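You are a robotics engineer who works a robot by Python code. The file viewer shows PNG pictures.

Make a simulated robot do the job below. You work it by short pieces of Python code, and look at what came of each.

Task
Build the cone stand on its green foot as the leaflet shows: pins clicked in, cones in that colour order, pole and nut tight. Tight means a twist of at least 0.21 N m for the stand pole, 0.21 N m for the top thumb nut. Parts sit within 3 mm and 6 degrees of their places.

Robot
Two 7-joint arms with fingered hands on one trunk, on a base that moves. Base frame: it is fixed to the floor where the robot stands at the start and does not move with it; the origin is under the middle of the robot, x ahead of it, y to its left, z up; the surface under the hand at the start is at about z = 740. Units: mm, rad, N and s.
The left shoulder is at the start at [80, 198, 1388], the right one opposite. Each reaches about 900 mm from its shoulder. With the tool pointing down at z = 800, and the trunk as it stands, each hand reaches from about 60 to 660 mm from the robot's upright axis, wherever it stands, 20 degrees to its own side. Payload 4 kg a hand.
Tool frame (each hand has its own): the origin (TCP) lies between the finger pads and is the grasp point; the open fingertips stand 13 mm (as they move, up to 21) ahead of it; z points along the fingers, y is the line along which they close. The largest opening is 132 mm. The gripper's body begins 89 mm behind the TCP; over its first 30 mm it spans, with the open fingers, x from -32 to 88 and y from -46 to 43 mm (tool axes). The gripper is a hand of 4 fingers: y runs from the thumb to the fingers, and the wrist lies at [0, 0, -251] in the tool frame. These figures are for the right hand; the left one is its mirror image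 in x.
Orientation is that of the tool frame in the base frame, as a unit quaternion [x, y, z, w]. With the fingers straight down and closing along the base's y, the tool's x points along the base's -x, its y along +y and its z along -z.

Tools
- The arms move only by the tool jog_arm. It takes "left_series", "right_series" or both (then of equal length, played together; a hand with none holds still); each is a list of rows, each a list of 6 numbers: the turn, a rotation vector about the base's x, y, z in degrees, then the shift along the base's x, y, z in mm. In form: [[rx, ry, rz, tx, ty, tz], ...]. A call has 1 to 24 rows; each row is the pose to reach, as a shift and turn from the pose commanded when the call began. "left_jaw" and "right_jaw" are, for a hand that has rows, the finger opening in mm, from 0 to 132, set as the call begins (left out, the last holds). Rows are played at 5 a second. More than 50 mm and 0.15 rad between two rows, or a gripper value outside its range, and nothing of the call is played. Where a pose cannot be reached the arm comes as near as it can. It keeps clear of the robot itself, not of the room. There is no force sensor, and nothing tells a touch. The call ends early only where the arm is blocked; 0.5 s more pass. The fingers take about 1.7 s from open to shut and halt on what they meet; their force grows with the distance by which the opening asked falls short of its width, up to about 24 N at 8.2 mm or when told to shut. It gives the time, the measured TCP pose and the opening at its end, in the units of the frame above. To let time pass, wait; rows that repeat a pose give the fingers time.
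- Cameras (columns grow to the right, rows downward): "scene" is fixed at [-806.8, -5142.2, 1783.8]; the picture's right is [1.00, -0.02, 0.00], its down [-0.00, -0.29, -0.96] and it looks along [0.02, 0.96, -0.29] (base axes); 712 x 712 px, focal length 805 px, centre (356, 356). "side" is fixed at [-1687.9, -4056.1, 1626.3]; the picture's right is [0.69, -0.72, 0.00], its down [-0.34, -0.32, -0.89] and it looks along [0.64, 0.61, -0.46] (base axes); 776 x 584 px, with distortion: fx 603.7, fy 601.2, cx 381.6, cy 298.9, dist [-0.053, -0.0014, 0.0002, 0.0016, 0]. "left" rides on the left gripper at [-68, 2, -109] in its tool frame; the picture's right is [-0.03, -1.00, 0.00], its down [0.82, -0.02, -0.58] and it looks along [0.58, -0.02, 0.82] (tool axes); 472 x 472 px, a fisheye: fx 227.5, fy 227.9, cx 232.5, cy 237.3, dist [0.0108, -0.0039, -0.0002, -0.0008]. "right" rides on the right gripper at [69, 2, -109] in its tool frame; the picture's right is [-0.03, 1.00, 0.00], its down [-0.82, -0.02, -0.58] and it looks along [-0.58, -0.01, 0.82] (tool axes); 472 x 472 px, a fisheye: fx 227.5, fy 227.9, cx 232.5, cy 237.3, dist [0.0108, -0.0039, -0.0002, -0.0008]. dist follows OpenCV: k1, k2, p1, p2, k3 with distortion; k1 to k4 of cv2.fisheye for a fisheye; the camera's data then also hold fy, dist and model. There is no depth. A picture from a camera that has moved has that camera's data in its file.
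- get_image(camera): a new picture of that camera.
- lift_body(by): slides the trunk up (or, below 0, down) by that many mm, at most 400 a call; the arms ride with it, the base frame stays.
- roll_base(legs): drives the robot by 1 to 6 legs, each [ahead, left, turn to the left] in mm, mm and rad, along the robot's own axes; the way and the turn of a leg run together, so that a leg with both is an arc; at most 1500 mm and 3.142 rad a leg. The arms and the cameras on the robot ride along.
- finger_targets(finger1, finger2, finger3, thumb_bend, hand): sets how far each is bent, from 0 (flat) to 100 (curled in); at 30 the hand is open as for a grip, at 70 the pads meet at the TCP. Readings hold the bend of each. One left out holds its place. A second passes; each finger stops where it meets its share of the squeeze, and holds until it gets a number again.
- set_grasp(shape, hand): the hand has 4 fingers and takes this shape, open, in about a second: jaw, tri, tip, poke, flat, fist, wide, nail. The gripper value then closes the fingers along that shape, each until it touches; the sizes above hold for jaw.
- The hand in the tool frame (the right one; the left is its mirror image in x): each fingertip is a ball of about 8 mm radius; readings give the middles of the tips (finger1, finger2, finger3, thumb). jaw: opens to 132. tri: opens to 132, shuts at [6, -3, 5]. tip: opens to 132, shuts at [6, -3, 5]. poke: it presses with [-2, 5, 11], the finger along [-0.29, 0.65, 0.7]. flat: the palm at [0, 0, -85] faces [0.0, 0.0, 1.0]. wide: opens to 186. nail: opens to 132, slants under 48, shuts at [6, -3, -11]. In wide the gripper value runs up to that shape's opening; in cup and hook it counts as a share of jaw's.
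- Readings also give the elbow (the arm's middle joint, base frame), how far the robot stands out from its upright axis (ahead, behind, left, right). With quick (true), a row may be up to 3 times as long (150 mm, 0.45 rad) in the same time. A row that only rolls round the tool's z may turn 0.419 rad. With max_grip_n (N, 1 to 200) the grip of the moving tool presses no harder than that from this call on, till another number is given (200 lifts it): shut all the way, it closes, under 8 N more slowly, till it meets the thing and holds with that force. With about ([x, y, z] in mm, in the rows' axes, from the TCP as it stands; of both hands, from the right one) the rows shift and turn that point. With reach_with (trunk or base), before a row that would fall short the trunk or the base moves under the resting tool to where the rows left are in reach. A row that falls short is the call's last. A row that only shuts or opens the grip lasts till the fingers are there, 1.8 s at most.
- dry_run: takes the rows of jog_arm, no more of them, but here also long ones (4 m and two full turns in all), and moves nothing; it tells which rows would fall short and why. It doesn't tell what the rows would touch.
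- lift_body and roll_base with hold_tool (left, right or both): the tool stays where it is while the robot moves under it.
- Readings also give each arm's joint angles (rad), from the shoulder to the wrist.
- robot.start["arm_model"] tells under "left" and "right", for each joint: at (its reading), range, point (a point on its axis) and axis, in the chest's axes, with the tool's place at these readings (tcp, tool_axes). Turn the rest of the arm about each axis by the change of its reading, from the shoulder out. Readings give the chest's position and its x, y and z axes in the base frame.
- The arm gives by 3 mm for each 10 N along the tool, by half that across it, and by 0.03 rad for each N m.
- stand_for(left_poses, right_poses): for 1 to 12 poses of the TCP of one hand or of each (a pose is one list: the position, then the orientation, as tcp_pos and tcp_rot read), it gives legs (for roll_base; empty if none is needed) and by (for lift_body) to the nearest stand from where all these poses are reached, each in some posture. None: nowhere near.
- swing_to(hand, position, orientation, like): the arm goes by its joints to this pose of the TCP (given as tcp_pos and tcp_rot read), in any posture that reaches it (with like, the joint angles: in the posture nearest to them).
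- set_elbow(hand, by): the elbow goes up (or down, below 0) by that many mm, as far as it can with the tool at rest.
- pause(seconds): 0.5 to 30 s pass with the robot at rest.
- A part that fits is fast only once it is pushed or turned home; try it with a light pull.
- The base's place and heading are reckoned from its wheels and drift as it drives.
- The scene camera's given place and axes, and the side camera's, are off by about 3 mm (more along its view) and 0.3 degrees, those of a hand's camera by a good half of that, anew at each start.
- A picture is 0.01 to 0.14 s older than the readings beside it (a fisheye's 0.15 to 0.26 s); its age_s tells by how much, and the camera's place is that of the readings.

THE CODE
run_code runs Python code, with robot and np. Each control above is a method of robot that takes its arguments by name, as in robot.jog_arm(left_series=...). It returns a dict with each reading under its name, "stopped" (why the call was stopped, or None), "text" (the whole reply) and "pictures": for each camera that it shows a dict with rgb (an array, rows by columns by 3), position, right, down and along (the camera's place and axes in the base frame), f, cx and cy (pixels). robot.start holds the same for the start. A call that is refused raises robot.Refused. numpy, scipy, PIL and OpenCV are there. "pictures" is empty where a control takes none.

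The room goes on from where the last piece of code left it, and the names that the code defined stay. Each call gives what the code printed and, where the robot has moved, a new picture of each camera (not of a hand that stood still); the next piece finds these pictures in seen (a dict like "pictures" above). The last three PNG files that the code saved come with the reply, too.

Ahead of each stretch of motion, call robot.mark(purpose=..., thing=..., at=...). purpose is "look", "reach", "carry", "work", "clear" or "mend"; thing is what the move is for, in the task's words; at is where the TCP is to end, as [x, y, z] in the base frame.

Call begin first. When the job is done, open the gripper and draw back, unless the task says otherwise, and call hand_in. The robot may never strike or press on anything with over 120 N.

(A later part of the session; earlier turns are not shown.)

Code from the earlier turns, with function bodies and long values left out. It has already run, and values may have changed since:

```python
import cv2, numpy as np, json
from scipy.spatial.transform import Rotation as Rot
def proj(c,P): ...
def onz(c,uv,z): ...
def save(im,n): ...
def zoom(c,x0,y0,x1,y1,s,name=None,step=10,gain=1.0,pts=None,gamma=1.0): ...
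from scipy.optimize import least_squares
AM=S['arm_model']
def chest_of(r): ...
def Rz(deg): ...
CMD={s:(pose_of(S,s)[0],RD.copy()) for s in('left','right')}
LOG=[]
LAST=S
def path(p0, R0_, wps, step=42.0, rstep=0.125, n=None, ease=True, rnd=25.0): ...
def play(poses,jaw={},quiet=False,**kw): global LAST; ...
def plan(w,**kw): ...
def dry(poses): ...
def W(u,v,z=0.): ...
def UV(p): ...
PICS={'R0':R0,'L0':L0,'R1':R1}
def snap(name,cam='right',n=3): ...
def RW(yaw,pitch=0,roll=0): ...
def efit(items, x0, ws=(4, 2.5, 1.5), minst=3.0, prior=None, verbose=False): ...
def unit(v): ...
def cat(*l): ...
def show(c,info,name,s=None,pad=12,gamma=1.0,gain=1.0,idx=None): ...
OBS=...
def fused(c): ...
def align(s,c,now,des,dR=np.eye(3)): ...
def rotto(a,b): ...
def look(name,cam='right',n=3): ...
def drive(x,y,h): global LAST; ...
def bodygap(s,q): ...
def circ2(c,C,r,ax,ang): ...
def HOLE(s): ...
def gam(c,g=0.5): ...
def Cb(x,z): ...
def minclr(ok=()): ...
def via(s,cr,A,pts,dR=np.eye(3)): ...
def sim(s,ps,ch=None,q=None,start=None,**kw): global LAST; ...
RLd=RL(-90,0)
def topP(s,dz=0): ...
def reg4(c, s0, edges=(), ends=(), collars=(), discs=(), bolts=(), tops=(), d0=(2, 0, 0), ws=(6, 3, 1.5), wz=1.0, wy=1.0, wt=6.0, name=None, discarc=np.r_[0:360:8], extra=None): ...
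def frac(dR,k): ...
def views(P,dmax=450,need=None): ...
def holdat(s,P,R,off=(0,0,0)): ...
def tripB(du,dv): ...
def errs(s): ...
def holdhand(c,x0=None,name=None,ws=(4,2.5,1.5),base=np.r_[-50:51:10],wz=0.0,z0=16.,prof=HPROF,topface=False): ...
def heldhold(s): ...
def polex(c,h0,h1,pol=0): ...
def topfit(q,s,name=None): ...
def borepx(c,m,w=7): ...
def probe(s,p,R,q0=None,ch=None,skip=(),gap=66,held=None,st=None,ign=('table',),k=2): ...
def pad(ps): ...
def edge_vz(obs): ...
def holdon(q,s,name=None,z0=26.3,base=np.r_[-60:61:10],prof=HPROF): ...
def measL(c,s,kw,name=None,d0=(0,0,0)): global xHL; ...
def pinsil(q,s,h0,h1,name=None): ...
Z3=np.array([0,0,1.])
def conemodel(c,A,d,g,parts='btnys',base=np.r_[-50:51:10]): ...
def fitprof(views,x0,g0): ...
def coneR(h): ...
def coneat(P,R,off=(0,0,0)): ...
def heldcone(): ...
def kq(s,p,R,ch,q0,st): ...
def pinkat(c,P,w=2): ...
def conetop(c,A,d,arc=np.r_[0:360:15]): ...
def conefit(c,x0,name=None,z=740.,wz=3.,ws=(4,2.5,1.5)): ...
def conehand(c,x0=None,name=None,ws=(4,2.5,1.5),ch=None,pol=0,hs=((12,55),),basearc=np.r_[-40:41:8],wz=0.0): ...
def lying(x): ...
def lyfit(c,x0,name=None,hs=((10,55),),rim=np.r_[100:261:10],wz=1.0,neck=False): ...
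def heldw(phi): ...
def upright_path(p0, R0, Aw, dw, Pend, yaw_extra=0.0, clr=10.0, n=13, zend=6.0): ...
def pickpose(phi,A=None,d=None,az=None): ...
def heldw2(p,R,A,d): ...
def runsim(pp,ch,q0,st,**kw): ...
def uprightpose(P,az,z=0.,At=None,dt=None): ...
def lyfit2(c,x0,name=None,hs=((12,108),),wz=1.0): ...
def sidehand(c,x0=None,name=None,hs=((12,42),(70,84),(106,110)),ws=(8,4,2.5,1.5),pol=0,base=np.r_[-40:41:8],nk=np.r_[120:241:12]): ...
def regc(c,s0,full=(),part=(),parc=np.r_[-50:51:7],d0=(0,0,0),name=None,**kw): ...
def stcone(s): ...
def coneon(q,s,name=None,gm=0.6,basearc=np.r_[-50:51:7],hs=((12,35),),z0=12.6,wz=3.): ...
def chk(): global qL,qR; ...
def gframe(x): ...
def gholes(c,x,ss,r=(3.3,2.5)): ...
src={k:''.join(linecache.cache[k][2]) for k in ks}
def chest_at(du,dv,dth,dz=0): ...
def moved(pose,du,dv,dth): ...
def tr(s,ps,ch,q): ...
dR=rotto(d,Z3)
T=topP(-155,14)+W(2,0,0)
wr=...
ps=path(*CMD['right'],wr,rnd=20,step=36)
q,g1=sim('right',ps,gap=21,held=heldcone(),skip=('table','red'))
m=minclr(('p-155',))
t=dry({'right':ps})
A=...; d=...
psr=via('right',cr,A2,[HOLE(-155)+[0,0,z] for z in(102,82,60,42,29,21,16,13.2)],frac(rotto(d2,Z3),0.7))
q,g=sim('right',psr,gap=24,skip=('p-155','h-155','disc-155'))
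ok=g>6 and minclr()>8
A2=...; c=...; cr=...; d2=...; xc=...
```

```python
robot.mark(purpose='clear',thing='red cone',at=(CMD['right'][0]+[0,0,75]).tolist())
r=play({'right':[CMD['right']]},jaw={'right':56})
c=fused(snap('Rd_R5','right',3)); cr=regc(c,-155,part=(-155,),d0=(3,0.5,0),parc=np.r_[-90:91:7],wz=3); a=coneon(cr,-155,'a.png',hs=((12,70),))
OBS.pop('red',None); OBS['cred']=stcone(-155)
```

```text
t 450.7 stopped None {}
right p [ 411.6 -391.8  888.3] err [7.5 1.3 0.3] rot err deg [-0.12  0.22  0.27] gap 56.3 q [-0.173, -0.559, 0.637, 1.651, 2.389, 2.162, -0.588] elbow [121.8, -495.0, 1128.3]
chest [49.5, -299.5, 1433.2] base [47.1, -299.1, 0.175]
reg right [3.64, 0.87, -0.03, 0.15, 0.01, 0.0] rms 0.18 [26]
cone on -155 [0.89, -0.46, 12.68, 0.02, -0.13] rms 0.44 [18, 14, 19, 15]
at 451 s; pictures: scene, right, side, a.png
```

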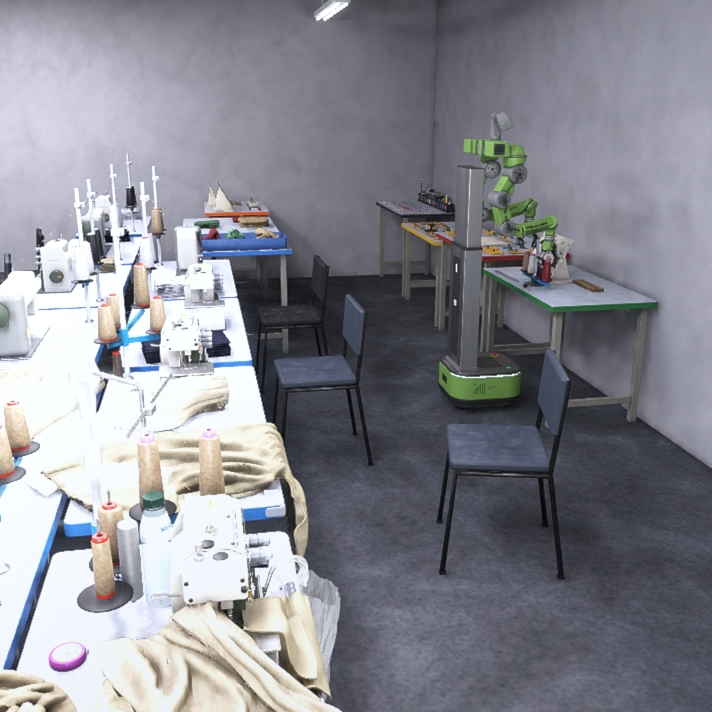

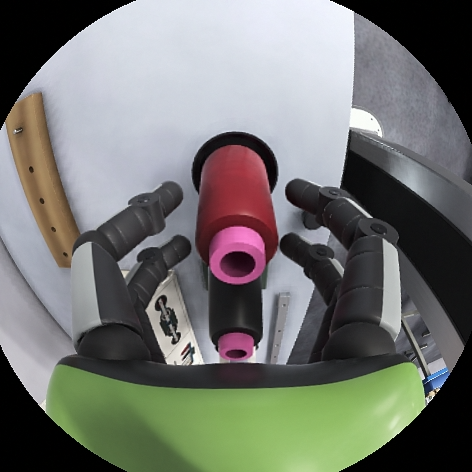

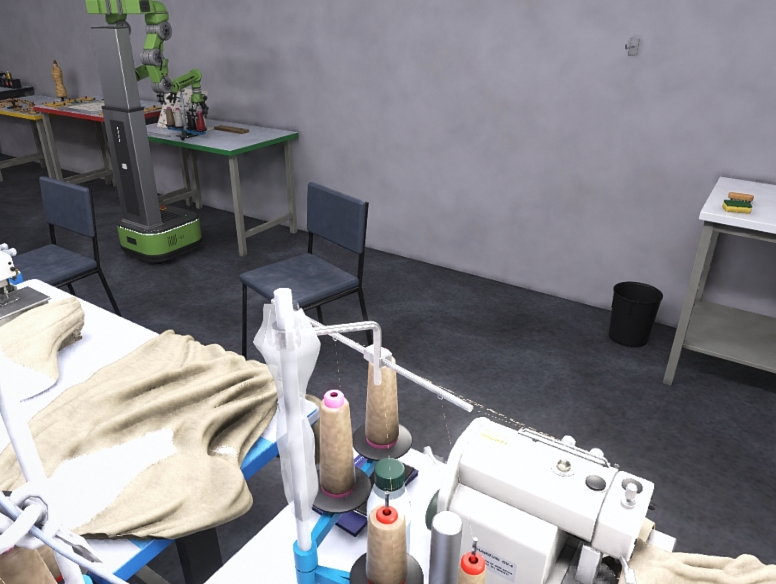

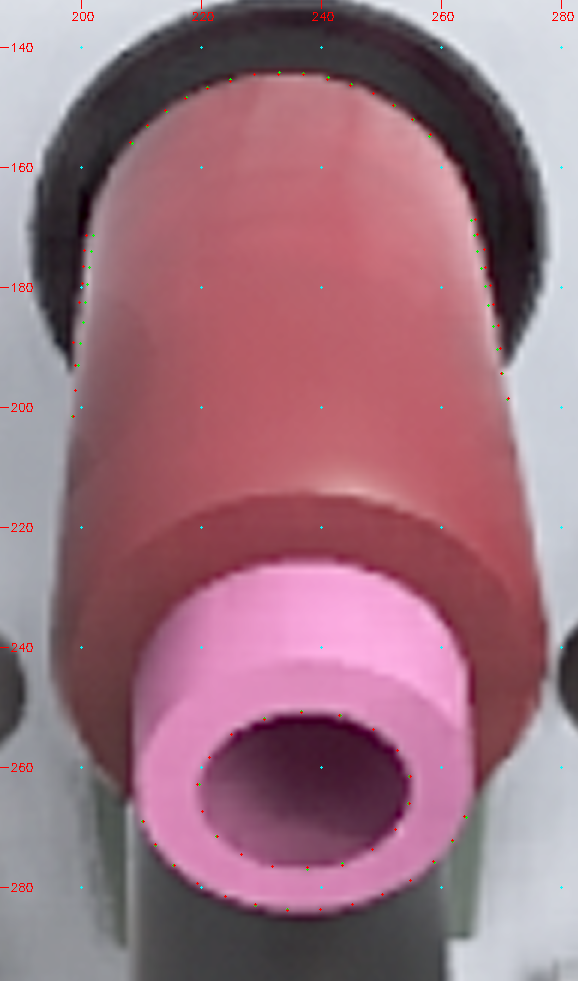

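```python
ch=chest_of(LAST); pr,Rr=CMD['right']; pl,Rl=CMD['left']
upR=(W(330,-492,965),RW(15)); psr=path(pr,Rr,[(pr+[0,0,62],Rr),upR],rnd=12,step=36)
qR,g=sim('right',psr,gap=56,skip=('table',)); qL=np.array(LAST['left_joint angles'])
off=58; Rg=Rz(2.4)@RLd; C,dv_,du_=gframe([243,-45,745,2.4]); gL=(C+off*dv_,Rg); top=(W(333.5,-302+off,1042),Rz(-1)@RLd)
def RLp(p): return Rz(-1)@Rot.from_rotvec(np.radians(-p)*W(1,0,0)).as_matrix()@RLd
print(np.round(UV(RLp(30)[:,2]),2))
for du,dv,dth in((-110,0,15),(-130,0,18),(-130,20,15),(-150,0,15),(-110,0,22),(-150,30,12)):
    c2=chest_at(du,dv,dth); st=moved(CMD['left'],du,dv,dth); sr=moved(upR,du,dv,dth)
    p1=path(*st,[(gL[0]+[0,0,120],Rg),gL]); q,Q1=tr('left',p1,c2,qL)
    p2=path(*gL,[(gL[0]+[0,0,60],Rg),(W(245,-30,985),Rg),(W(285,-200,1055),Rg),top,(top[0]-[0,0,15],top[1]),(W(336,-302+147,1035),RLp(30))]); q2,Q2=tr('left',p2,c2,q)
    print((du,dv,dth),'L gap',Q1[:,8].min().round(),Q2[:,8].min().round(),'e',Q1[:,7].max().round(1),Q2[:,7].max().round(1),'j6',Q2[:,5].max().round(2),np.round(q2,2))
    gN=(W(238,-385,757),RW(5)); p1=path(*sr,[(gN[0]+[0,0,90],RW(5)),gN]); q,Q1=tr('right',p1,c2,qR)
    p2=path(*gN,[(gN[0]+[0,0,80],RW(5)),(W(240,-400,1000),RW(30)),(W(262,-385,1060),RW(45)),(W(300,-340,1085),RW(120)),(W(333.5,-302,1065),RW(200)),(W(333.5,-302,1045),RW(200))]); q2,Q2=tr('right',p2,c2,q)
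    print('     R at',np.round(UV(sr[0])),'gap',Q1[:,8].min().round(),Q2[:,8].min().round(),'e',Q1[:,7].max().round(1),Q2[:,7].max().round(1),'j6',Q2[:,5].max().round(2),np.round(q,2),np.round(q2,2))
print(AM['right']['range'])
```

```text
right body gap [34, 33, 32, 30, 29, 27, 26, 25, 23, 21, 19, 17, 16, 15]
rows 14 clear: [('hand/cred', 4, 1), ('hand/p-155', 26, 0), ('hand/h-155', 35, 0), ('hand/cblack', 45, 0), ('hand/h-65', 65, 0), ('hand/p-65', 66, 0)]
qmin [-0.17 -0.67  0.69  1.69  2.08  2.23 -0.72  0.  ] qmax [-0.04 -0.59  0.83  1.86  2.35  2.59  0.29  0.02] end [-0.04 -0.59  0.7   1.86  2.08  2.59  0.29  0.  ]
[-0.01 -0.5  -0.87]
(-110, 0, 15) L gap 15.0 21.0 e 0.0 0.0 j6 2.69 [-0.11 -0.1   0.94  1.08  2.67  2.56 -0.99]
     R at [ 257. -399.  965.] gap 17.0 19.0 e 0.0 0.1 j6 2.77 [-0.12 -0.32  0.13  1.56  2.65  1.65  1.37] [-0.23 -0.6   1.59  0.91  2.21  2.44 -2.36]
(-130, 0, 18) L gap 24.0 36.0 e 0.0 0.0 j6 2.65 [-0.18  0.05  0.85  0.99  2.72  2.49 -0.94]
     R at [ 242. -380.  965.] gap 15.0 4.0 e 0.0 0.1 j6 2.77 [-0.02 -0.3   0.14  1.54  2.64  1.65  1.32] [-0.15 -0.57  1.59  0.87  2.22  2.42 -2.38]
(-130, 20, 15) L gap 22.0 31.0 e 0.0 0.0 j6 2.66 [-0.16 -0.01  0.87  1.05  2.72  2.49 -0.89]
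     R at [ 237. -379.  965.] gap 15.0 3.0 e 0.0 0.1 j6 2.77 [-0.02 -0.29  0.14  1.53  2.64  1.65  1.26] [-0.16 -0.56  1.59  0.85  2.22  2.41 -2.42]
(-150, 0, 15) L gap 21.0 38.0 e 0.0 0.0 j6 2.64 [-0.12  0.09  0.83  0.97  2.73  2.48 -0.93]
     R at [ 217. -399.  965.] gap 16.0 12.0 e 0.0 0.1 j6 2.78 [-0.07 -0.21  0.14  1.46  2.64  1.66  1.31] [-0.19 -0.44  1.6   0.69  2.27  2.34 -2.35]
(-110, 0, 22) L gap 29.0 40.0 e 0.0 0.0 j6 2.66 [-0.25  0.02  0.87  1.01  2.71  2.5  -0.95]
     R at [ 266. -353.  965.] gap 12.0 -9.0 e 0.0 0.1 j6 2.76 [ 0.04 -0.39  0.13  1.62  2.65  1.63  1.34] [-0.1  -0.72  1.59  1.05  2.17  2.48 -2.41]
(-150, 30, 12) L gap 22.0 32.0 e 0.0 0.0 j6 2.65 [-0.13  0.04  0.84  1.03  2.74  2.46 -0.86]
     R at [ 212. -389.  965.] gap 16.0 6.0 e 0.0 0.0 j6 2.78 [-0.03 -0.21  0.14  1.45  2.64  1.66  1.22] [-0.18 -0.44  1.6   0.69  2.27  2.35 -2.41]
[[-1.8675, 1.8675], [-1.15192, 2.16421], [-0.45379, 1.65806], [0.03491, 2.56563], [-2.86234, 2.86234], [-2.86234, 2.86234], [-3.00197, 3.00197]]
at 451 s; pictures: none, as the robot has not moved
```

```python
for r in LOG:
    if 'right_tcp_pos' in r and 980<r['right_tcp_pos'][2]<1100 and r['time']<140:
        c_=chest_of(r); print(r['time'],np.round(UV(r['right_tcp_pos'])).tolist(),np.round(r['right_joint angles'],2).tolist(),r['right_finger_gap'],np.round(UV(c_[0])).tolist(),round(r['robot x, y, heading'][2],2),round(bodygap('right',np.array(r['right_joint angles']))))
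print(views(W(238,-385,755),dmax=330))
c=fused(PICS['Rd_R5']); print(proj(c,W(238,-385,752)))
```

```text
36.4 [609.0, -536.0, 1048.0] [0.05, -0.28, 1.39, 0.86, 2.08, 2.59, -1.11] 36.0 [118.0, -316.0, 1421.0] 0.17 51
43.1 [616.0, -561.0, 1034.0] [0.11, -0.25, 1.31, 0.89, 2.13, 2.53, -1.12] 5.5 [119.0, -315.0, 1419.0] 0.17 60
44.7 [608.0, -559.0, 1091.0] [0.11, -0.29, 1.55, 0.76, 1.99, 2.7, -1.26] 5.5 [118.0, -315.0, 1419.0] 0.17 53
49.3 [530.0, -441.0, 1093.0] [0.11, -0.29, 1.56, 0.76, 1.99, 2.71, -1.27] 5.5 [37.0, -197.0, 1421.0] 0.17 53
54.8 [348.0, -294.0, 1022.0] [-0.43, -1.05, 1.46, 1.54, 2.11, 2.55, -2.72] 5.5 [40.0, -202.0, 1416.0] 0.17 66
56.6 [353.0, -292.0, 1011.0] [-0.43, -1.0, 1.42, 1.52, 2.14, 2.52, -2.7] 5.5 [40.0, -202.0, 1416.0] 0.17 66
59.6 [353.0, -292.0, 1005.0] [-0.43, -0.99, 1.39, 1.53, 2.16, 2.5, -2.68] 5.5 [40.0, -202.0, 1416.0] 0.17 66
61.0 [354.0, -293.0, 1001.0] [-0.43, -0.98, 1.37, 1.53, 2.17, 2.48, -2.67] 5.5 [39.0, -202.0, 1416.0] 0.17 66
66.0 [324.0, -318.0, 1001.0] [-0.37, -0.85, 0.97, 1.92, 1.95, 2.74, -0.16] 5.4 [39.0, -201.0, 1421.0] 0.17 59
71.2 [343.0, -284.0, 1001.0] [-0.47, -0.74, 1.0, 1.78, 1.91, 2.8, 2.78] 5.4 [39.0, -200.0, 1423.0] 0.17 70
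72.8 [343.0, -283.0, 1001.0] [-0.47, -0.74, 1.0, 1.79, 1.91, 2.79, 2.78] 36.6 [38.0, -200.0, 1423.0] 0.17 70
77.8 [350.0, -294.0, 1000.0] [-0.43, -1.03, 1.43, 1.49, 2.22, 2.41, -2.62] 36.4 [40.0, -201.0, 1418.0] 0.17 66
80.4 [350.0, -295.0, 999.0] [-0.43, -1.03, 1.42, 1.49, 2.22, 2.41, -2.62] 5.6 [40.0, -201.0, 1418.0] 0.17 66
85.6 [344.0, -287.0, 999.0] [-0.46, -0.72, 0.95, 1.83, 1.88, 2.82, 2.8] 5.5 [39.0, -202.0, 1420.0] 0.17 69
87.3 [344.0, -286.0, 999.0] [-0.47, -0.72, 0.95, 1.82, 1.88, 2.82, 2.8] 36.8 [39.0, -201.0, 1420.0] 0.17 70
92.2 [350.0, -293.0, 998.0] [-0.43, -1.03, 1.42, 1.49, 2.24, 2.39, -2.61] 36.8 [39.0, -202.0, 1419.0] 0.17 65
94.3 [351.0, -294.0, 998.0] [-0.43, -1.03, 1.42, 1.49, 2.24, 2.39, -2.61] 2.0 [39.0, -202.0, 1419.0] 0.17 65
99.5 [343.0, -286.0, 998.0] [-0.46, -0.73, 0.97, 1.81, 1.92, 2.79, 2.83] 2.0 [39.0, -201.0, 1421.0] 0.17 69
101.2 [343.0, -287.0, 997.0] [-0.46, -0.74, 0.98, 1.8, 1.92, 2.79, 2.83] 36.6 [39.0, -201.0, 1421.0] 0.17 69
106.3 [350.0, -293.0, 997.0] [-0.43, -1.03, 1.42, 1.48, 2.24, 2.38, -2.6] 36.4 [39.0, -201.0, 1421.0] 0.17 66
108.4 [351.0, -292.0, 996.0] [-0.43, -1.03, 1.41, 1.48, 2.25, 2.38, -2.59] 5.3 [39.0, -201.0, 1421.0] 0.17 66
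113.6 [343.0, -287.0, 994.0] [-0.46, -0.72, 0.95, 1.82, 1.9, 2.81, 2.81] 5.3 [39.0, -201.0, 1420.0] 0.17 69
115.2 [343.0, -286.0, 996.0] [-0.46, -0.72, 0.95, 1.82, 1.89, 2.81, 2.81] 36.9 [39.0, -200.0, 1420.0] 0.17 69
120.4 [350.0, -293.0, 996.0] [-0.43, -1.02, 1.4, 1.5, 2.23, 2.4, -2.62] 36.7 [39.0, -200.0, 1421.0] 0.17 66
122.5 [351.0, -294.0, 995.0] [-0.43, -1.02, 1.4, 1.5, 2.23, 2.4, -2.61] 1.9 [39.0, -200.0, 1421.0] 0.17 66
125.1 [341.0, -321.0, 998.0] [-0.34, -0.84, 1.03, 1.81, 2.0, 2.68, -1.0] 1.3 [40.0, -200.0, 1420.0] 0.17 55
127.3 [328.0, -320.0, 995.0] [-0.36, -0.83, 0.96, 1.89, 1.97, 2.73, -0.33] 1.3 [40.0, -201.0, 1420.0] 0.17 58
129.1 [323.0, -317.0, 995.0] [-0.39, -0.84, 0.96, 1.9, 1.96, 2.73, 0.05] 1.3 [40.0, -202.0, 1421.0] 0.17 61
132.3 [325.0, -298.0, 995.0] [-0.47, -0.82, 0.96, 1.88, 1.96, 2.74, 1.34] 0.8 [43.0, -203.0, 1422.0] 0.17 70
134.1 [320.0, -296.0, 996.0] [-0.47, -0.82, 0.97, 1.88, 1.96, 2.74, 1.34] 50.1 [40.0, -200.0, 1422.0] 0.17 70
[('L18', (126, 276), 288, 28), ('L19', (126, 276), 288, 28), ('L20', (126, 276), 288, 28), ('L21', (126, 276), 288, 28), ('L22', (126, 276), 288, 28), ('L23', (126, 276), 287, 29), ('L24', (126, 276), 287, 29), ('L25', (125, 276), 287, 28), ('L26', (126, 276), 287, 29), ('L27', (126, 276), 287, 28), ('L28', (126, 276), 287, 28), ('L29', (126, 276), 287, 28), ('L30', (126, 276), 287, 28), ('L31', (126, 276), 287, 28), ('L32', (126, 276), 287, 28), ('L33', (125, 275), 286, 29), ('L40', (158, 279), 286, 30), ('R42', (318, 163), 270, 64), ('L42', (158, 279), 287, 30), ('R43', (321, 164), 259, 62), ('L43', (159, 279), 287, 30), ('R44', (327, 169), 242, 61), ('L44', (159, 279), 287, 30), ('R45', (326, 169), 243, 61), ('L45', (159, 279), 287, 30), ('R46', (347, 191), 203, 54), ('L46', (159, 279), 287, 30), ('Rp1x', (347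, 191), 203, 54), ('Lp1x', (159, 279), 287, 30), ('Rp1y', (348, 189), 203, 54), ('Lp1y', (159, 279), 287, 30), ('Rp1z', (351, 192), 198, 53), ('Lp1z', (160, 279), 287, 30), ('Rp1w', (354, 192), 198, 52), ('Lp1w', (160, 279), 287, 30), ('Rp1a', (349, 193), 201, 54), ('Lp1a', (159, 279), 287, 30), ('Rp1b', (347, 189), 204, 54), ('Lp1b', (159, 279), 287, 30), ('Rp3d', (105, 261), 295, 39), ('Rp3e', (97, 275), 285, 36), ('Rp3f', (94, 283), 278, 34), ('Rp3g', (95, 278), 280, 35), ('Rp4d', (321, 254), 264, 45), ('Rp4e', (324, 264), 250, 43), ('Rp4f', (329, 271), 242, 41), ('Rp4g', (325, 268), 245, 42), ('Rd1_0', (305, 219), 313, 55), ('Rd1h', (309, 195), 307, 59), ('Rd1i', (307, 226), 310, 53), ('Rd1j', (326, 267), 248, 42), ('Rd1k', (328, 267), 249, 42), ('Rd2e', (313, 156), 293, 66), ('Rd2f', (312, 159), 274, 64), ('Rd2g', (343, 188), 203, 54), ('Ld3g', (154, 308), 303, 33), ('rel_R', (343, 188), 203, 54), ('rel_L', (152, 310), 302, 33), ('rel_R2', (343, 188), 203, 54), ('rel_L2', (153, 310), 302, 33), ('rel_R3', (342, 187), 207, 55), ('rel_L3', (154, 307), 305, 34), ('rel_R4', (345, 188), 203, 54), ('B_R6', (311, 157), 288, 66), ('B_R7', (311, 157), 288, 66), ('B_R8', (318, 159), 271, 64), ('B_R9', (341, 180), 213, 57), ('B_R10', (342, 182), 214, 56), ('h2_L5', (152, 110), 278, 71), ('h2_L6', (145, 112), 261, 69), ('h2_L7', (117, 118), 203, 62), ('h2_L8', (117, 119), 202, 62), ('h1_L6', (155, 300), 309, 35), ('h1_L7', (155, 300), 309, 35), ('W_R4', (121, 220), 329, 49), ('W_R5', (117, 223), 323, 48), ('W_R6', (118, 223), 322, 48), ('T_L1', (28, 199), 313, 36), ('T_L2', (28, 197), 316, 36), ('T_L3', (32, 194), 320, 37), ('K_R5', (306, 101), 251, 73), ('K_R6', (306, 101), 250, 72), ('K_R7', (306, 103), 249, 72), ('Rd_R4', (310, 215), 296, 55), ('Rd_R5', (311, 215), 296, 55)]
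[309.91093285 213.96665315]
at 451 s; pictures: none, as the robot has not moved
```

```python
def sweep(p,y0,y1,n=20): return [(p,RW(y)) for y in np.linspace(y0,y1,n)]
for du,dv,dth in((-120,0,15),(-130,-30,15),(-150,-30,15),(-130,-50,18),(-150,0,12),(-170,0,12),(-120,-20,14)):
    c2=chest_at(du,dv,dth); st=moved(CMD['left'],du,dv,dth); sr=moved(upR,du,dv,dth)
    p1=path(*st,[(gL[0]+[0,0,120],Rg),gL]); q,Q1=tr('left',p1,c2,qL)
    p2=path(*gL,[(gL[0]+[0,0,60],Rg),(W(245,-30,985),Rg),(W(285,-200,1055),Rg),top,(top[0]-[0,0,15],top[1]),(W(336,-302+147,1035),RLp(30))]); q2,Q2=tr('left',p2,c2,q)
    o=f"{(du,dv,dth)} L gap {Q1[:,8].min():.0f} {Q2[:,8].min():.0f} j6 {Q2[:,5].max():.2f} "
    gN=(W(238,-385,757),RW(5)); p1=path(*sr,[(gN[0]+[0,0,90],RW(5)),gN]); q,Q1=tr('right',p1,c2,qR)
    p2=path(*gN,[(gN[0]+[0,0,80],RW(5)),(W(240,-400,1000),RW(30)),(W(262,-385,1060),RW(45)),(W(300,-340,1085),RW(120)),(W(333.5,-302,1065),RW(200)),(W(333.5,-302,1045),RW(200))]); q2,Q2=tr('right',p2,c2,q)
    P=W(333.5,-302,1045); q3,Q3=tr('right',sweep(P,200,-105)+sweep(P,-105,215)+sweep(P,215,-105),c2,q2)
    print(o,'R at',np.round(UV(sr[0])),f"gap {Q1[:,8].min():.0f} {Q2[:,8].min():.0f} {Q3[:,8].min():.0f} e {Q3[:,7].max():.1f} j6 {Q2[:,5].max():.2f} {Q3[:,5].max():.2f} j7 {Q3[:,6].min():.2f} {Q3[:,6].max():.2f} j3 {Q3[:,2].max():.2f}")
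ims=[]
for k in('L25','Rp1z','h2_L7','T_L2','K_R6','h1_L7'):
    c=fused(PICS[k]); m=proj(c,W(238,-385,752)); ims.append(zoom(c,m[0]-24,m[1]-24,m[0]+24,m[1]+24,11,gamma=.5,step=10)[:520,:520])
save(np.vstack([np.hstack(ims[:3]),np.hstack(ims[3:])]),'a.png')
```

```text
(-120, 0, 15) L gap 17 24 j6 2.68  R at [ 247. -399.  965.] gap 17 17 40 e 0.0 j6 2.77 2.86 j7 -2.58 2.59 j3 1.66
(-130, -30, 15) L gap 15 28 j6 2.67  R at [ 237. -429.  965.] gap 19 30 47 e 0.0 j6 2.78 2.86 j7 -2.49 2.64 j3 1.66
(-150, -30, 15) L gap 17 38 j6 2.64  R at [ 217. -429.  965.] gap 19 27 46 e 0.0 j6 2.79 2.86 j7 -2.48 2.62 j3 1.66
(-130, -50, 18) L gap 17 35 j6 2.66  R at [ 242. -430.  965.] gap 19 31 46 e 0.0 j6 2.78 2.86 j7 -2.45 2.68 j3 1.66
(-150, 0, 12) L gap 16 31 j6 2.66  R at [ 212. -419.  965.] gap 18 22 44 e 0.0 j6 2.78 2.86 j7 -2.55 2.56 j3 1.66
(-170, 0, 12) L gap 19 42 j6 2.62  R at [ 192. -419.  965.] gap 18 19 49 e 0.0 j6 2.78 2.86 j7 -2.53 2.54 j3 1.66
(-120, -20, 14) L gap 14 19 j6 2.69  R at [ 246. -426.  965.] gap 19 30 49 e 0.0 j6 2.78 2.86 j7 -2.52 2.63 j3 1.66
at 451 s; pictures: a.png
```

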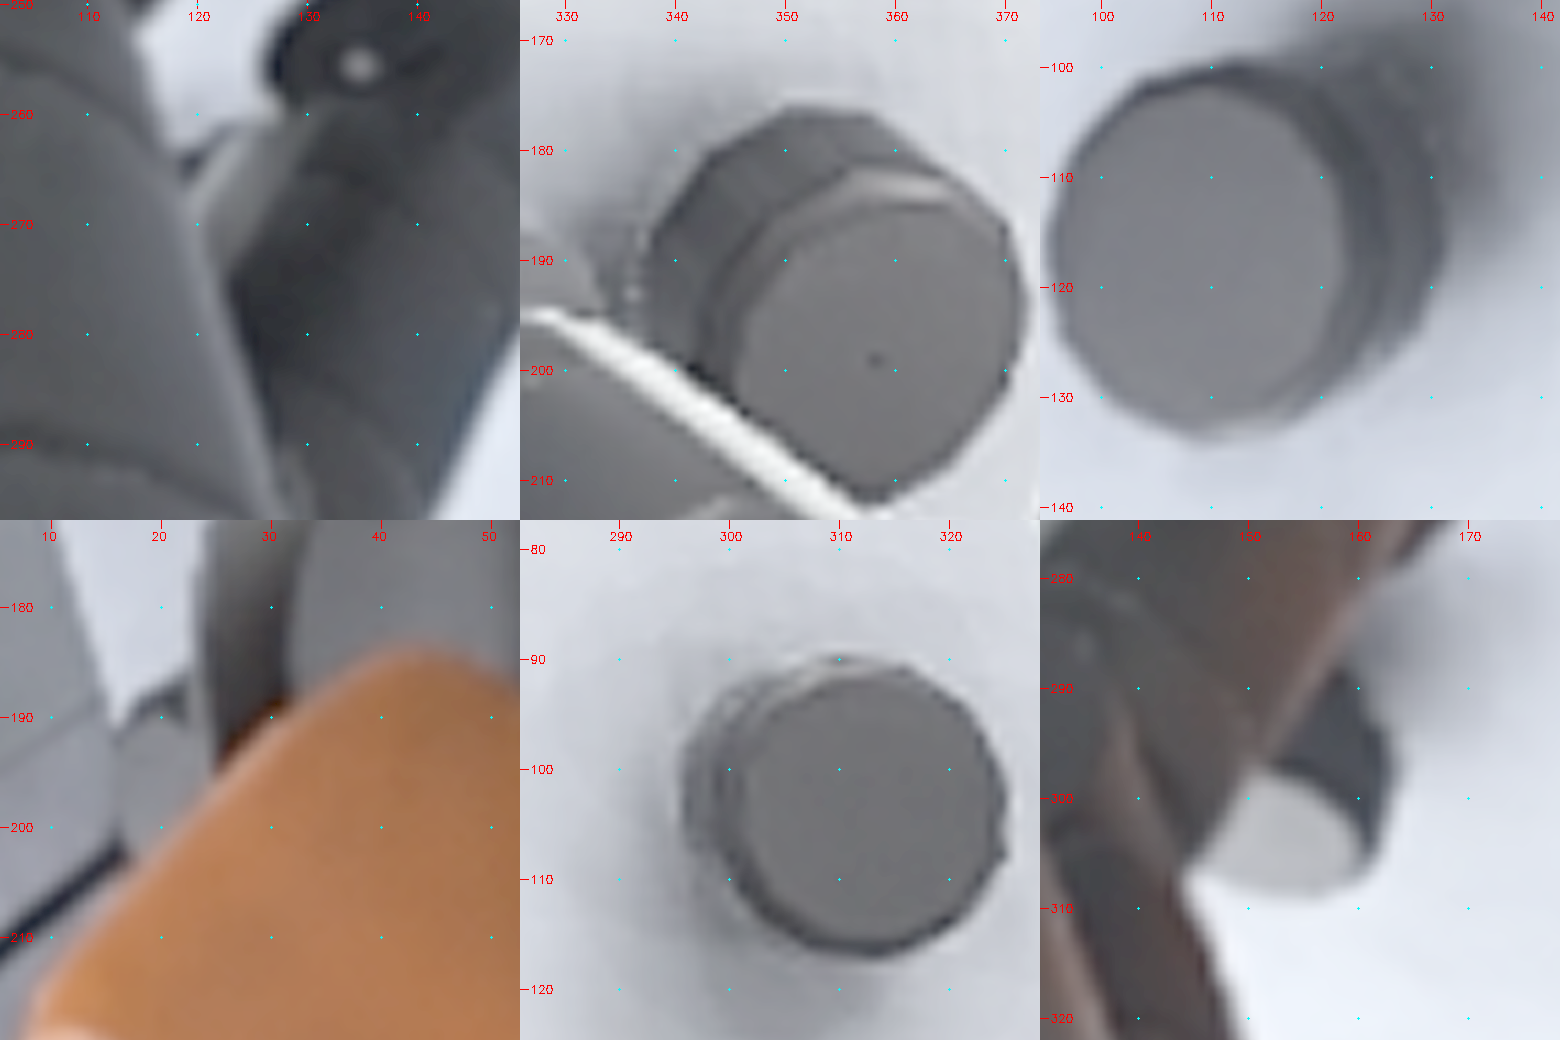

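```python
q,g=sim('right',psr,gap=56,skip=('table','cred')); t=dry({'right':psr}); print(t[:30])
c0,_=chest_of(LAST); tgt=c0+W(-135,-20,0)
if t.startswith('every') and g>6 and minclr()>10:
    r=play({'right':psr})
    if not r['stopped']:
        robot.mark(purpose='reach',thing='guide bar',at=gL[0].tolist())
        r=drive(tgt[0],tgt[1],np.radians(10+16))
        cR=look('N_R0','right'); cL=fused(snap('G_L0','left',3))
        print(np.round(UV(cR['tp']),1),np.round(UV(cL['tp']),1),LAST['robot x, y, heading'])
```

```text
right body gap [34, 33, 32, 30, 29, 27, 26, 25, 23, 21, 19, 17, 16, 15]
rows 14 clear: [('hand/p-155', 26, 0), ('hand/h-155', 35, 0), ('hand/cblack', 45, 0), ('hand/h-65', 65, 0), ('hand/p-65', 66, 0), ('hand/disc-155', 77, 0)]
qmin [-0.17 -0.67  0.69  1.69  2.08  2.23 -0.72  0.  ] qmax [-0.04 -0.59  0.83  1.86  2.35  2.59  0.29  0.02] end [-0.04 -0.59  0.7   1.86  2.08  2.59  0.29  0.  ]
every row is in reach
right fi
t 453.7 stopped None {}
right p [ 419.3 -425.4  965. ] err [8.9 1.8 0. ] rot err deg [0.06 0.25 0.07] gap 56.3 q [-0.038, -0.555, 0.686, 1.847, 2.07, 2.615, 0.267] elbow [130.1, -488.6, 1129.1]
chest [49.6, -299.5, 1433.2] base [47.1, -299.1, 0.175]
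t 455.7 stopped None {}
left p [152.5 -55.3 956.4] err [ 9.1  3.4 -1.6] rot err deg [ 0.11 -0.41  0.11] gap 56.6 q [-0.152, -0.771, 1.004, 1.62, 2.278, 2.347, -0.712] elbow [-136.3, -143.5, 1157.3]
right p [ 308.1 -361.   965.7] err [6.9 4.  1.3] rot err deg [0.17 0.19 0.29] gap 56.3 q [-0.038, -0.559, 0.688, 1.847, 2.068, 2.615, 0.262] elbow [50.2, -503.9, 1132.0]
chest [-81.0, -343.6, 1432.6] base [-78.3, -343.0, 0.455]
chest UV [-139.4 -324.3 1432.6]
[ 242.9 -408.5  964.9] [141.9 -81.3 955.6] [-78.0, -342.9, 0.455]
at 456 s; pictures: scene, right, left, side
```

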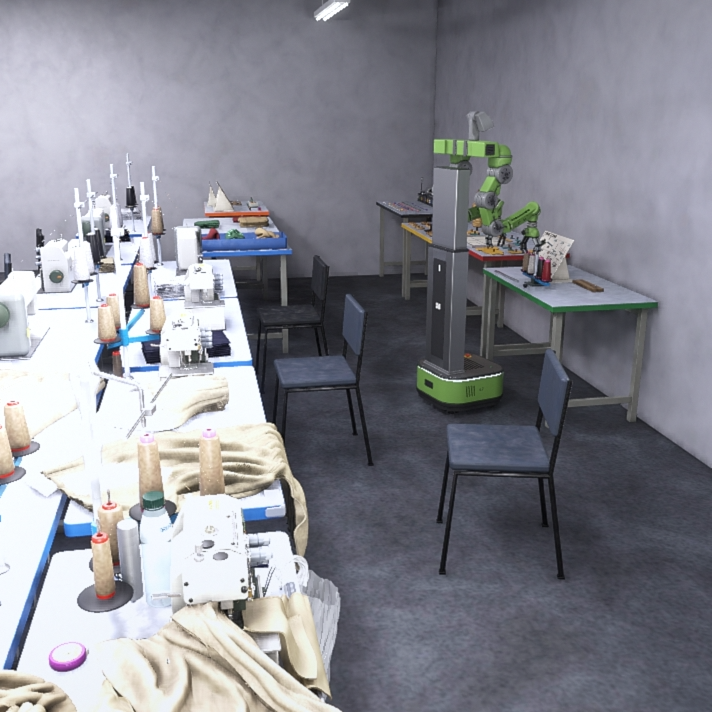

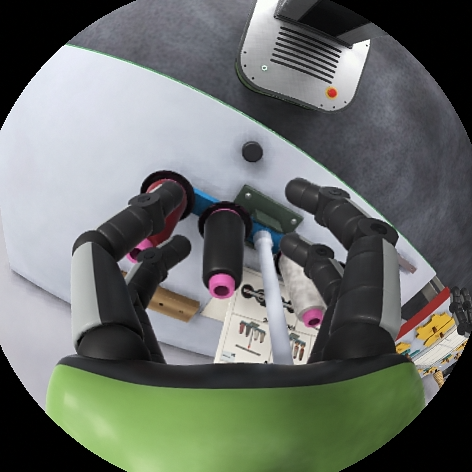

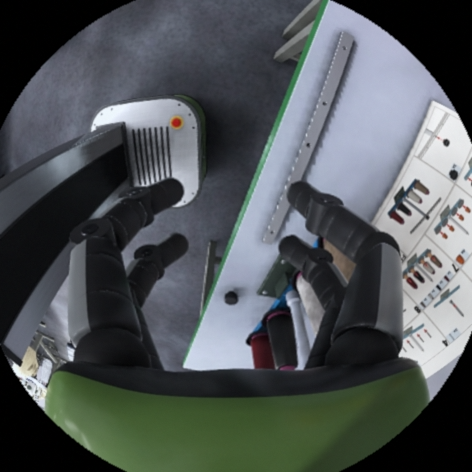

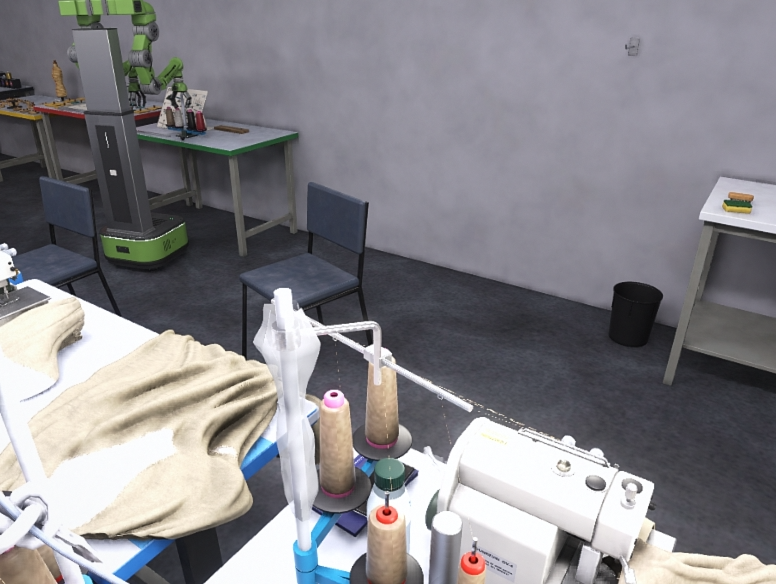

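```python
zoom(cL,250,20,370,250,4.5,'a.png',step=20,gamma=.9)
x0=[243,-45,750.5,2.4]
for s in(155,65,0,-65,-155): print(s,np.round(proj(cL,gframe(x0)[0]+s*gframe(x0)[1]),1))
def nutfit(c,x0,name=None,r=None,ws=(5,3,1.5)):
    # x: u,v,ztop,R
    g=gam(c,.6)
    def f(x):
        a=W(x[0],x[1],741); b=W(x[0],x[1],x[2]-2)
        return cat(circ2(g,a,x[3],Z3,np.r_[-75:76:10]),circ2(g,b,x[3],Z3,np.r_[105:256:10]))
    x,i=efit([(g,f,None,1)],x0,ws=ws,prior=lambda x:[.3*(x[2]-x0[2])]); print('nut',np.round(x,2),round(i['rms'],2),i['n'])
    if name: show(g,i,name)
    return x
xn=nutfit(cR,[239,-385,760,14.5],'b.png')
for k in('K_R6','h2_L7','rel_R4'): nutfit(fused(PICS[k]),[239,-385,760,14.5])
print('nut from left',np.round(UV(onz(cL,(231.5,297),752)),1))
cr=reg4(cR,0,bolts=((-1,-1),(-1,1)),d0=(2,0,0),name='c.png',wy=3)
```

```text
155 [343.9  48. ]
65 [324.3 103.4]
0 [308.3 144.9]
-65 [292.2 184.4]
-155 [271.7 231.9]
nut [ 236.39 -379.29  759.6    14.29] 0.14 [32]
nut [ 235.98 -382.49  765.89   14.82] 0.58 [23]
nut [ 235.79 -381.88  763.45   15.01] 0.62 [28]
nut [ 235.87 -383.9   759.23   12.51] 0.69 [14]
nut from left [ 235.7 -379.9  752. ]
reg right [2.73, 1.87, -0.07, 0.15, 0.01, -0.0] rms 0.51 [14]
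at 456 s; pictures: a.png, b.png, c.png
```

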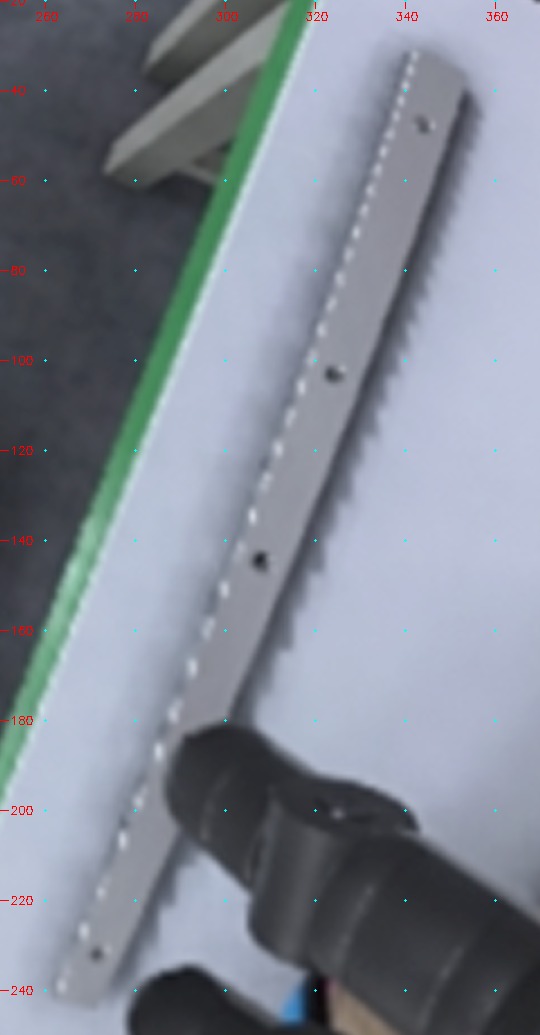

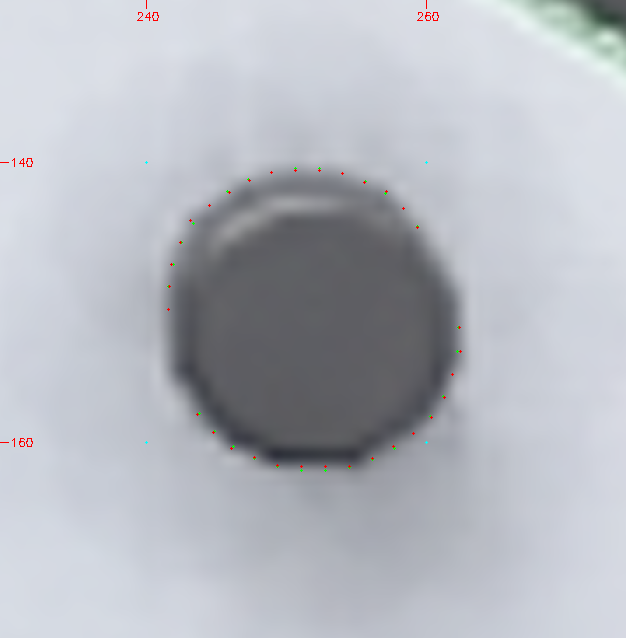

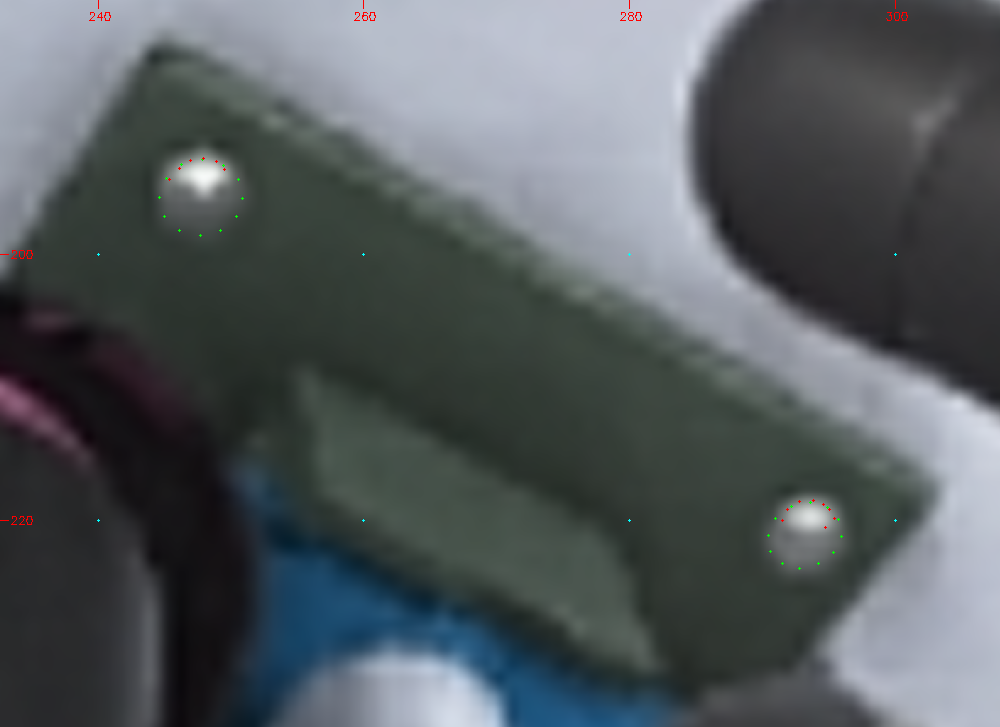

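```python
ms=[borepx(cL,proj(cL,gframe(x0)[0]+s*gframe(x0)[1]),4) for s in(155,65,0,-155)]
s_=least_squares(lambda x:np.concatenate([proj(cL,gframe(x)[0]+s*gframe(x)[1])-m for s,m in zip((155,65,0,-155),ms)]+[[1.0*(x[2]-750.5)]]),x0); xg=s_.x; print(np.round(xg,2),np.round(s_.fun,2))
OBS.pop('nut',None)
off=50; Rg=Rz(xg[3])@RLd; C,dv_,du_=gframe(xg); eL=W(9,1.5,-2.5); eR=W(7.5,2.5,0)
Pg=C+off*dv_; Pg[2]=758; gL=(Pg-Rg@[0,-0.8,0]-eL,Rg)
RN=RW(5); gN=(W(236.4,-379.3,759.5)-RN@[0,1.3,0]-eR,RN)
wl=[(gL[0]+W(-15,-12,110),Rg),(gL[0]+[0,0,45],Rg),gL]; wr=[(gN[0]+W(-3,-8,130),RN),(gN[0]+[0,0,50],RN),gN]
ps=plan({'left':wl,'right':wr},step=38)
q,g1=sim('left',ps['left'],gap=44,skip=('table',)); m1=minclr(); q,g2=sim('right',ps['right'],gap=48,skip=('table',)); m2=minclr()
t=dry(ps); print(t[:30])
if t.startswith('every') and min(g1,g2)>6 and min(m1,m2)>10:
    robot.mark(purpose='reach',thing='guide bar and top thumb nut',at=gL[0].tolist())
    r=play(ps,jaw={'left':42,'right':46})
    cR=look('N_R1','right'); cL=fused(snap('G_L1','left',3))
    zoom(cL,170,110,300,370,4,'a.png',step=20,gamma=.9); zoom(cR,170,150,300,280,8,'b.png',step=20,gamma=.6)
    print(np.round(UV(cR['tp']),1),np.round(UV(cL['tp']),1))
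```

```text
[242.25 -44.65 750.54   2.14] [-0.07 -0.2   0.13  0.   -0.03  0.52 -0.03 -0.44  0.04]
left body gap [29, 21, 16, 30, 47, 63, 77, 83]
rows 8 clear: [('hand/disc155', 91, 7), ('hand/ctan', 95, 3), ('hand/h155', 111, 5), ('hand/p155', 122, 4), ('hand/leaf', 138, 7), ('arm/ctan', 138, 7)]
qmin [-0.12 -0.75  0.46  0.95  2.3   1.58 -0.91  0.  ] qmax [ 0.04 -0.08  0.98  1.59  2.68  2.31 -0.75  0.02] end [ 0.04 -0.08  0.46  0.95  2.68  1.58 -0.75  0.01]
right body gap [17, 22, 26, 31, 35, 41, 47, 51]
rows 8 clear: [('hand/cblack', 27, 7), ('hand/disc-155', 30, 7), ('hand/cred', 38, 2), ('hand/h-65', 42, 7), ('hand/disc-65', 44, 6), ('hand/p-65', 51, 7)]
qmin [-0.15 -0.55  0.1   1.55  2.11  1.68  0.4   0.01] qmax [-0.05 -0.26  0.61  1.9   2.64  2.55  1.41  0.03] end [-0.15 -0.26  0.1   1.55  2.64  1.68  1.41  0.01]
every row is in reach
left fin
t 459.0 stopped None {}
left p [237.6  48.  757.1] err [11.2  4.2 -3.4] rot err deg [-0.22 -0.27  0.2 ] gap 41.4 q [0.042, -0.04, 0.426, 0.927, 2.686, 1.559, -0.742] elbow [-14.7, -86.7, 1126.0]
right p [ 300.  -333.   759.8] err [7.9 4.5 0.3] rot err deg [-0.07  0.57  0.29] gap 45.7 q [-0.145, -0.215, 0.059, 1.559, 2.632, 1.693, 1.388] elbow [57.6, -499.8, 1094.2]
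chest [-79.3, -341.1, 1433.2] base [-78.0, -342.9, 0.455]
[ 237.5 -380.7  760.3] [242.3   5.5 758.3]
at 460 s; pictures: scene, right, left, side, a.png, b.png
```

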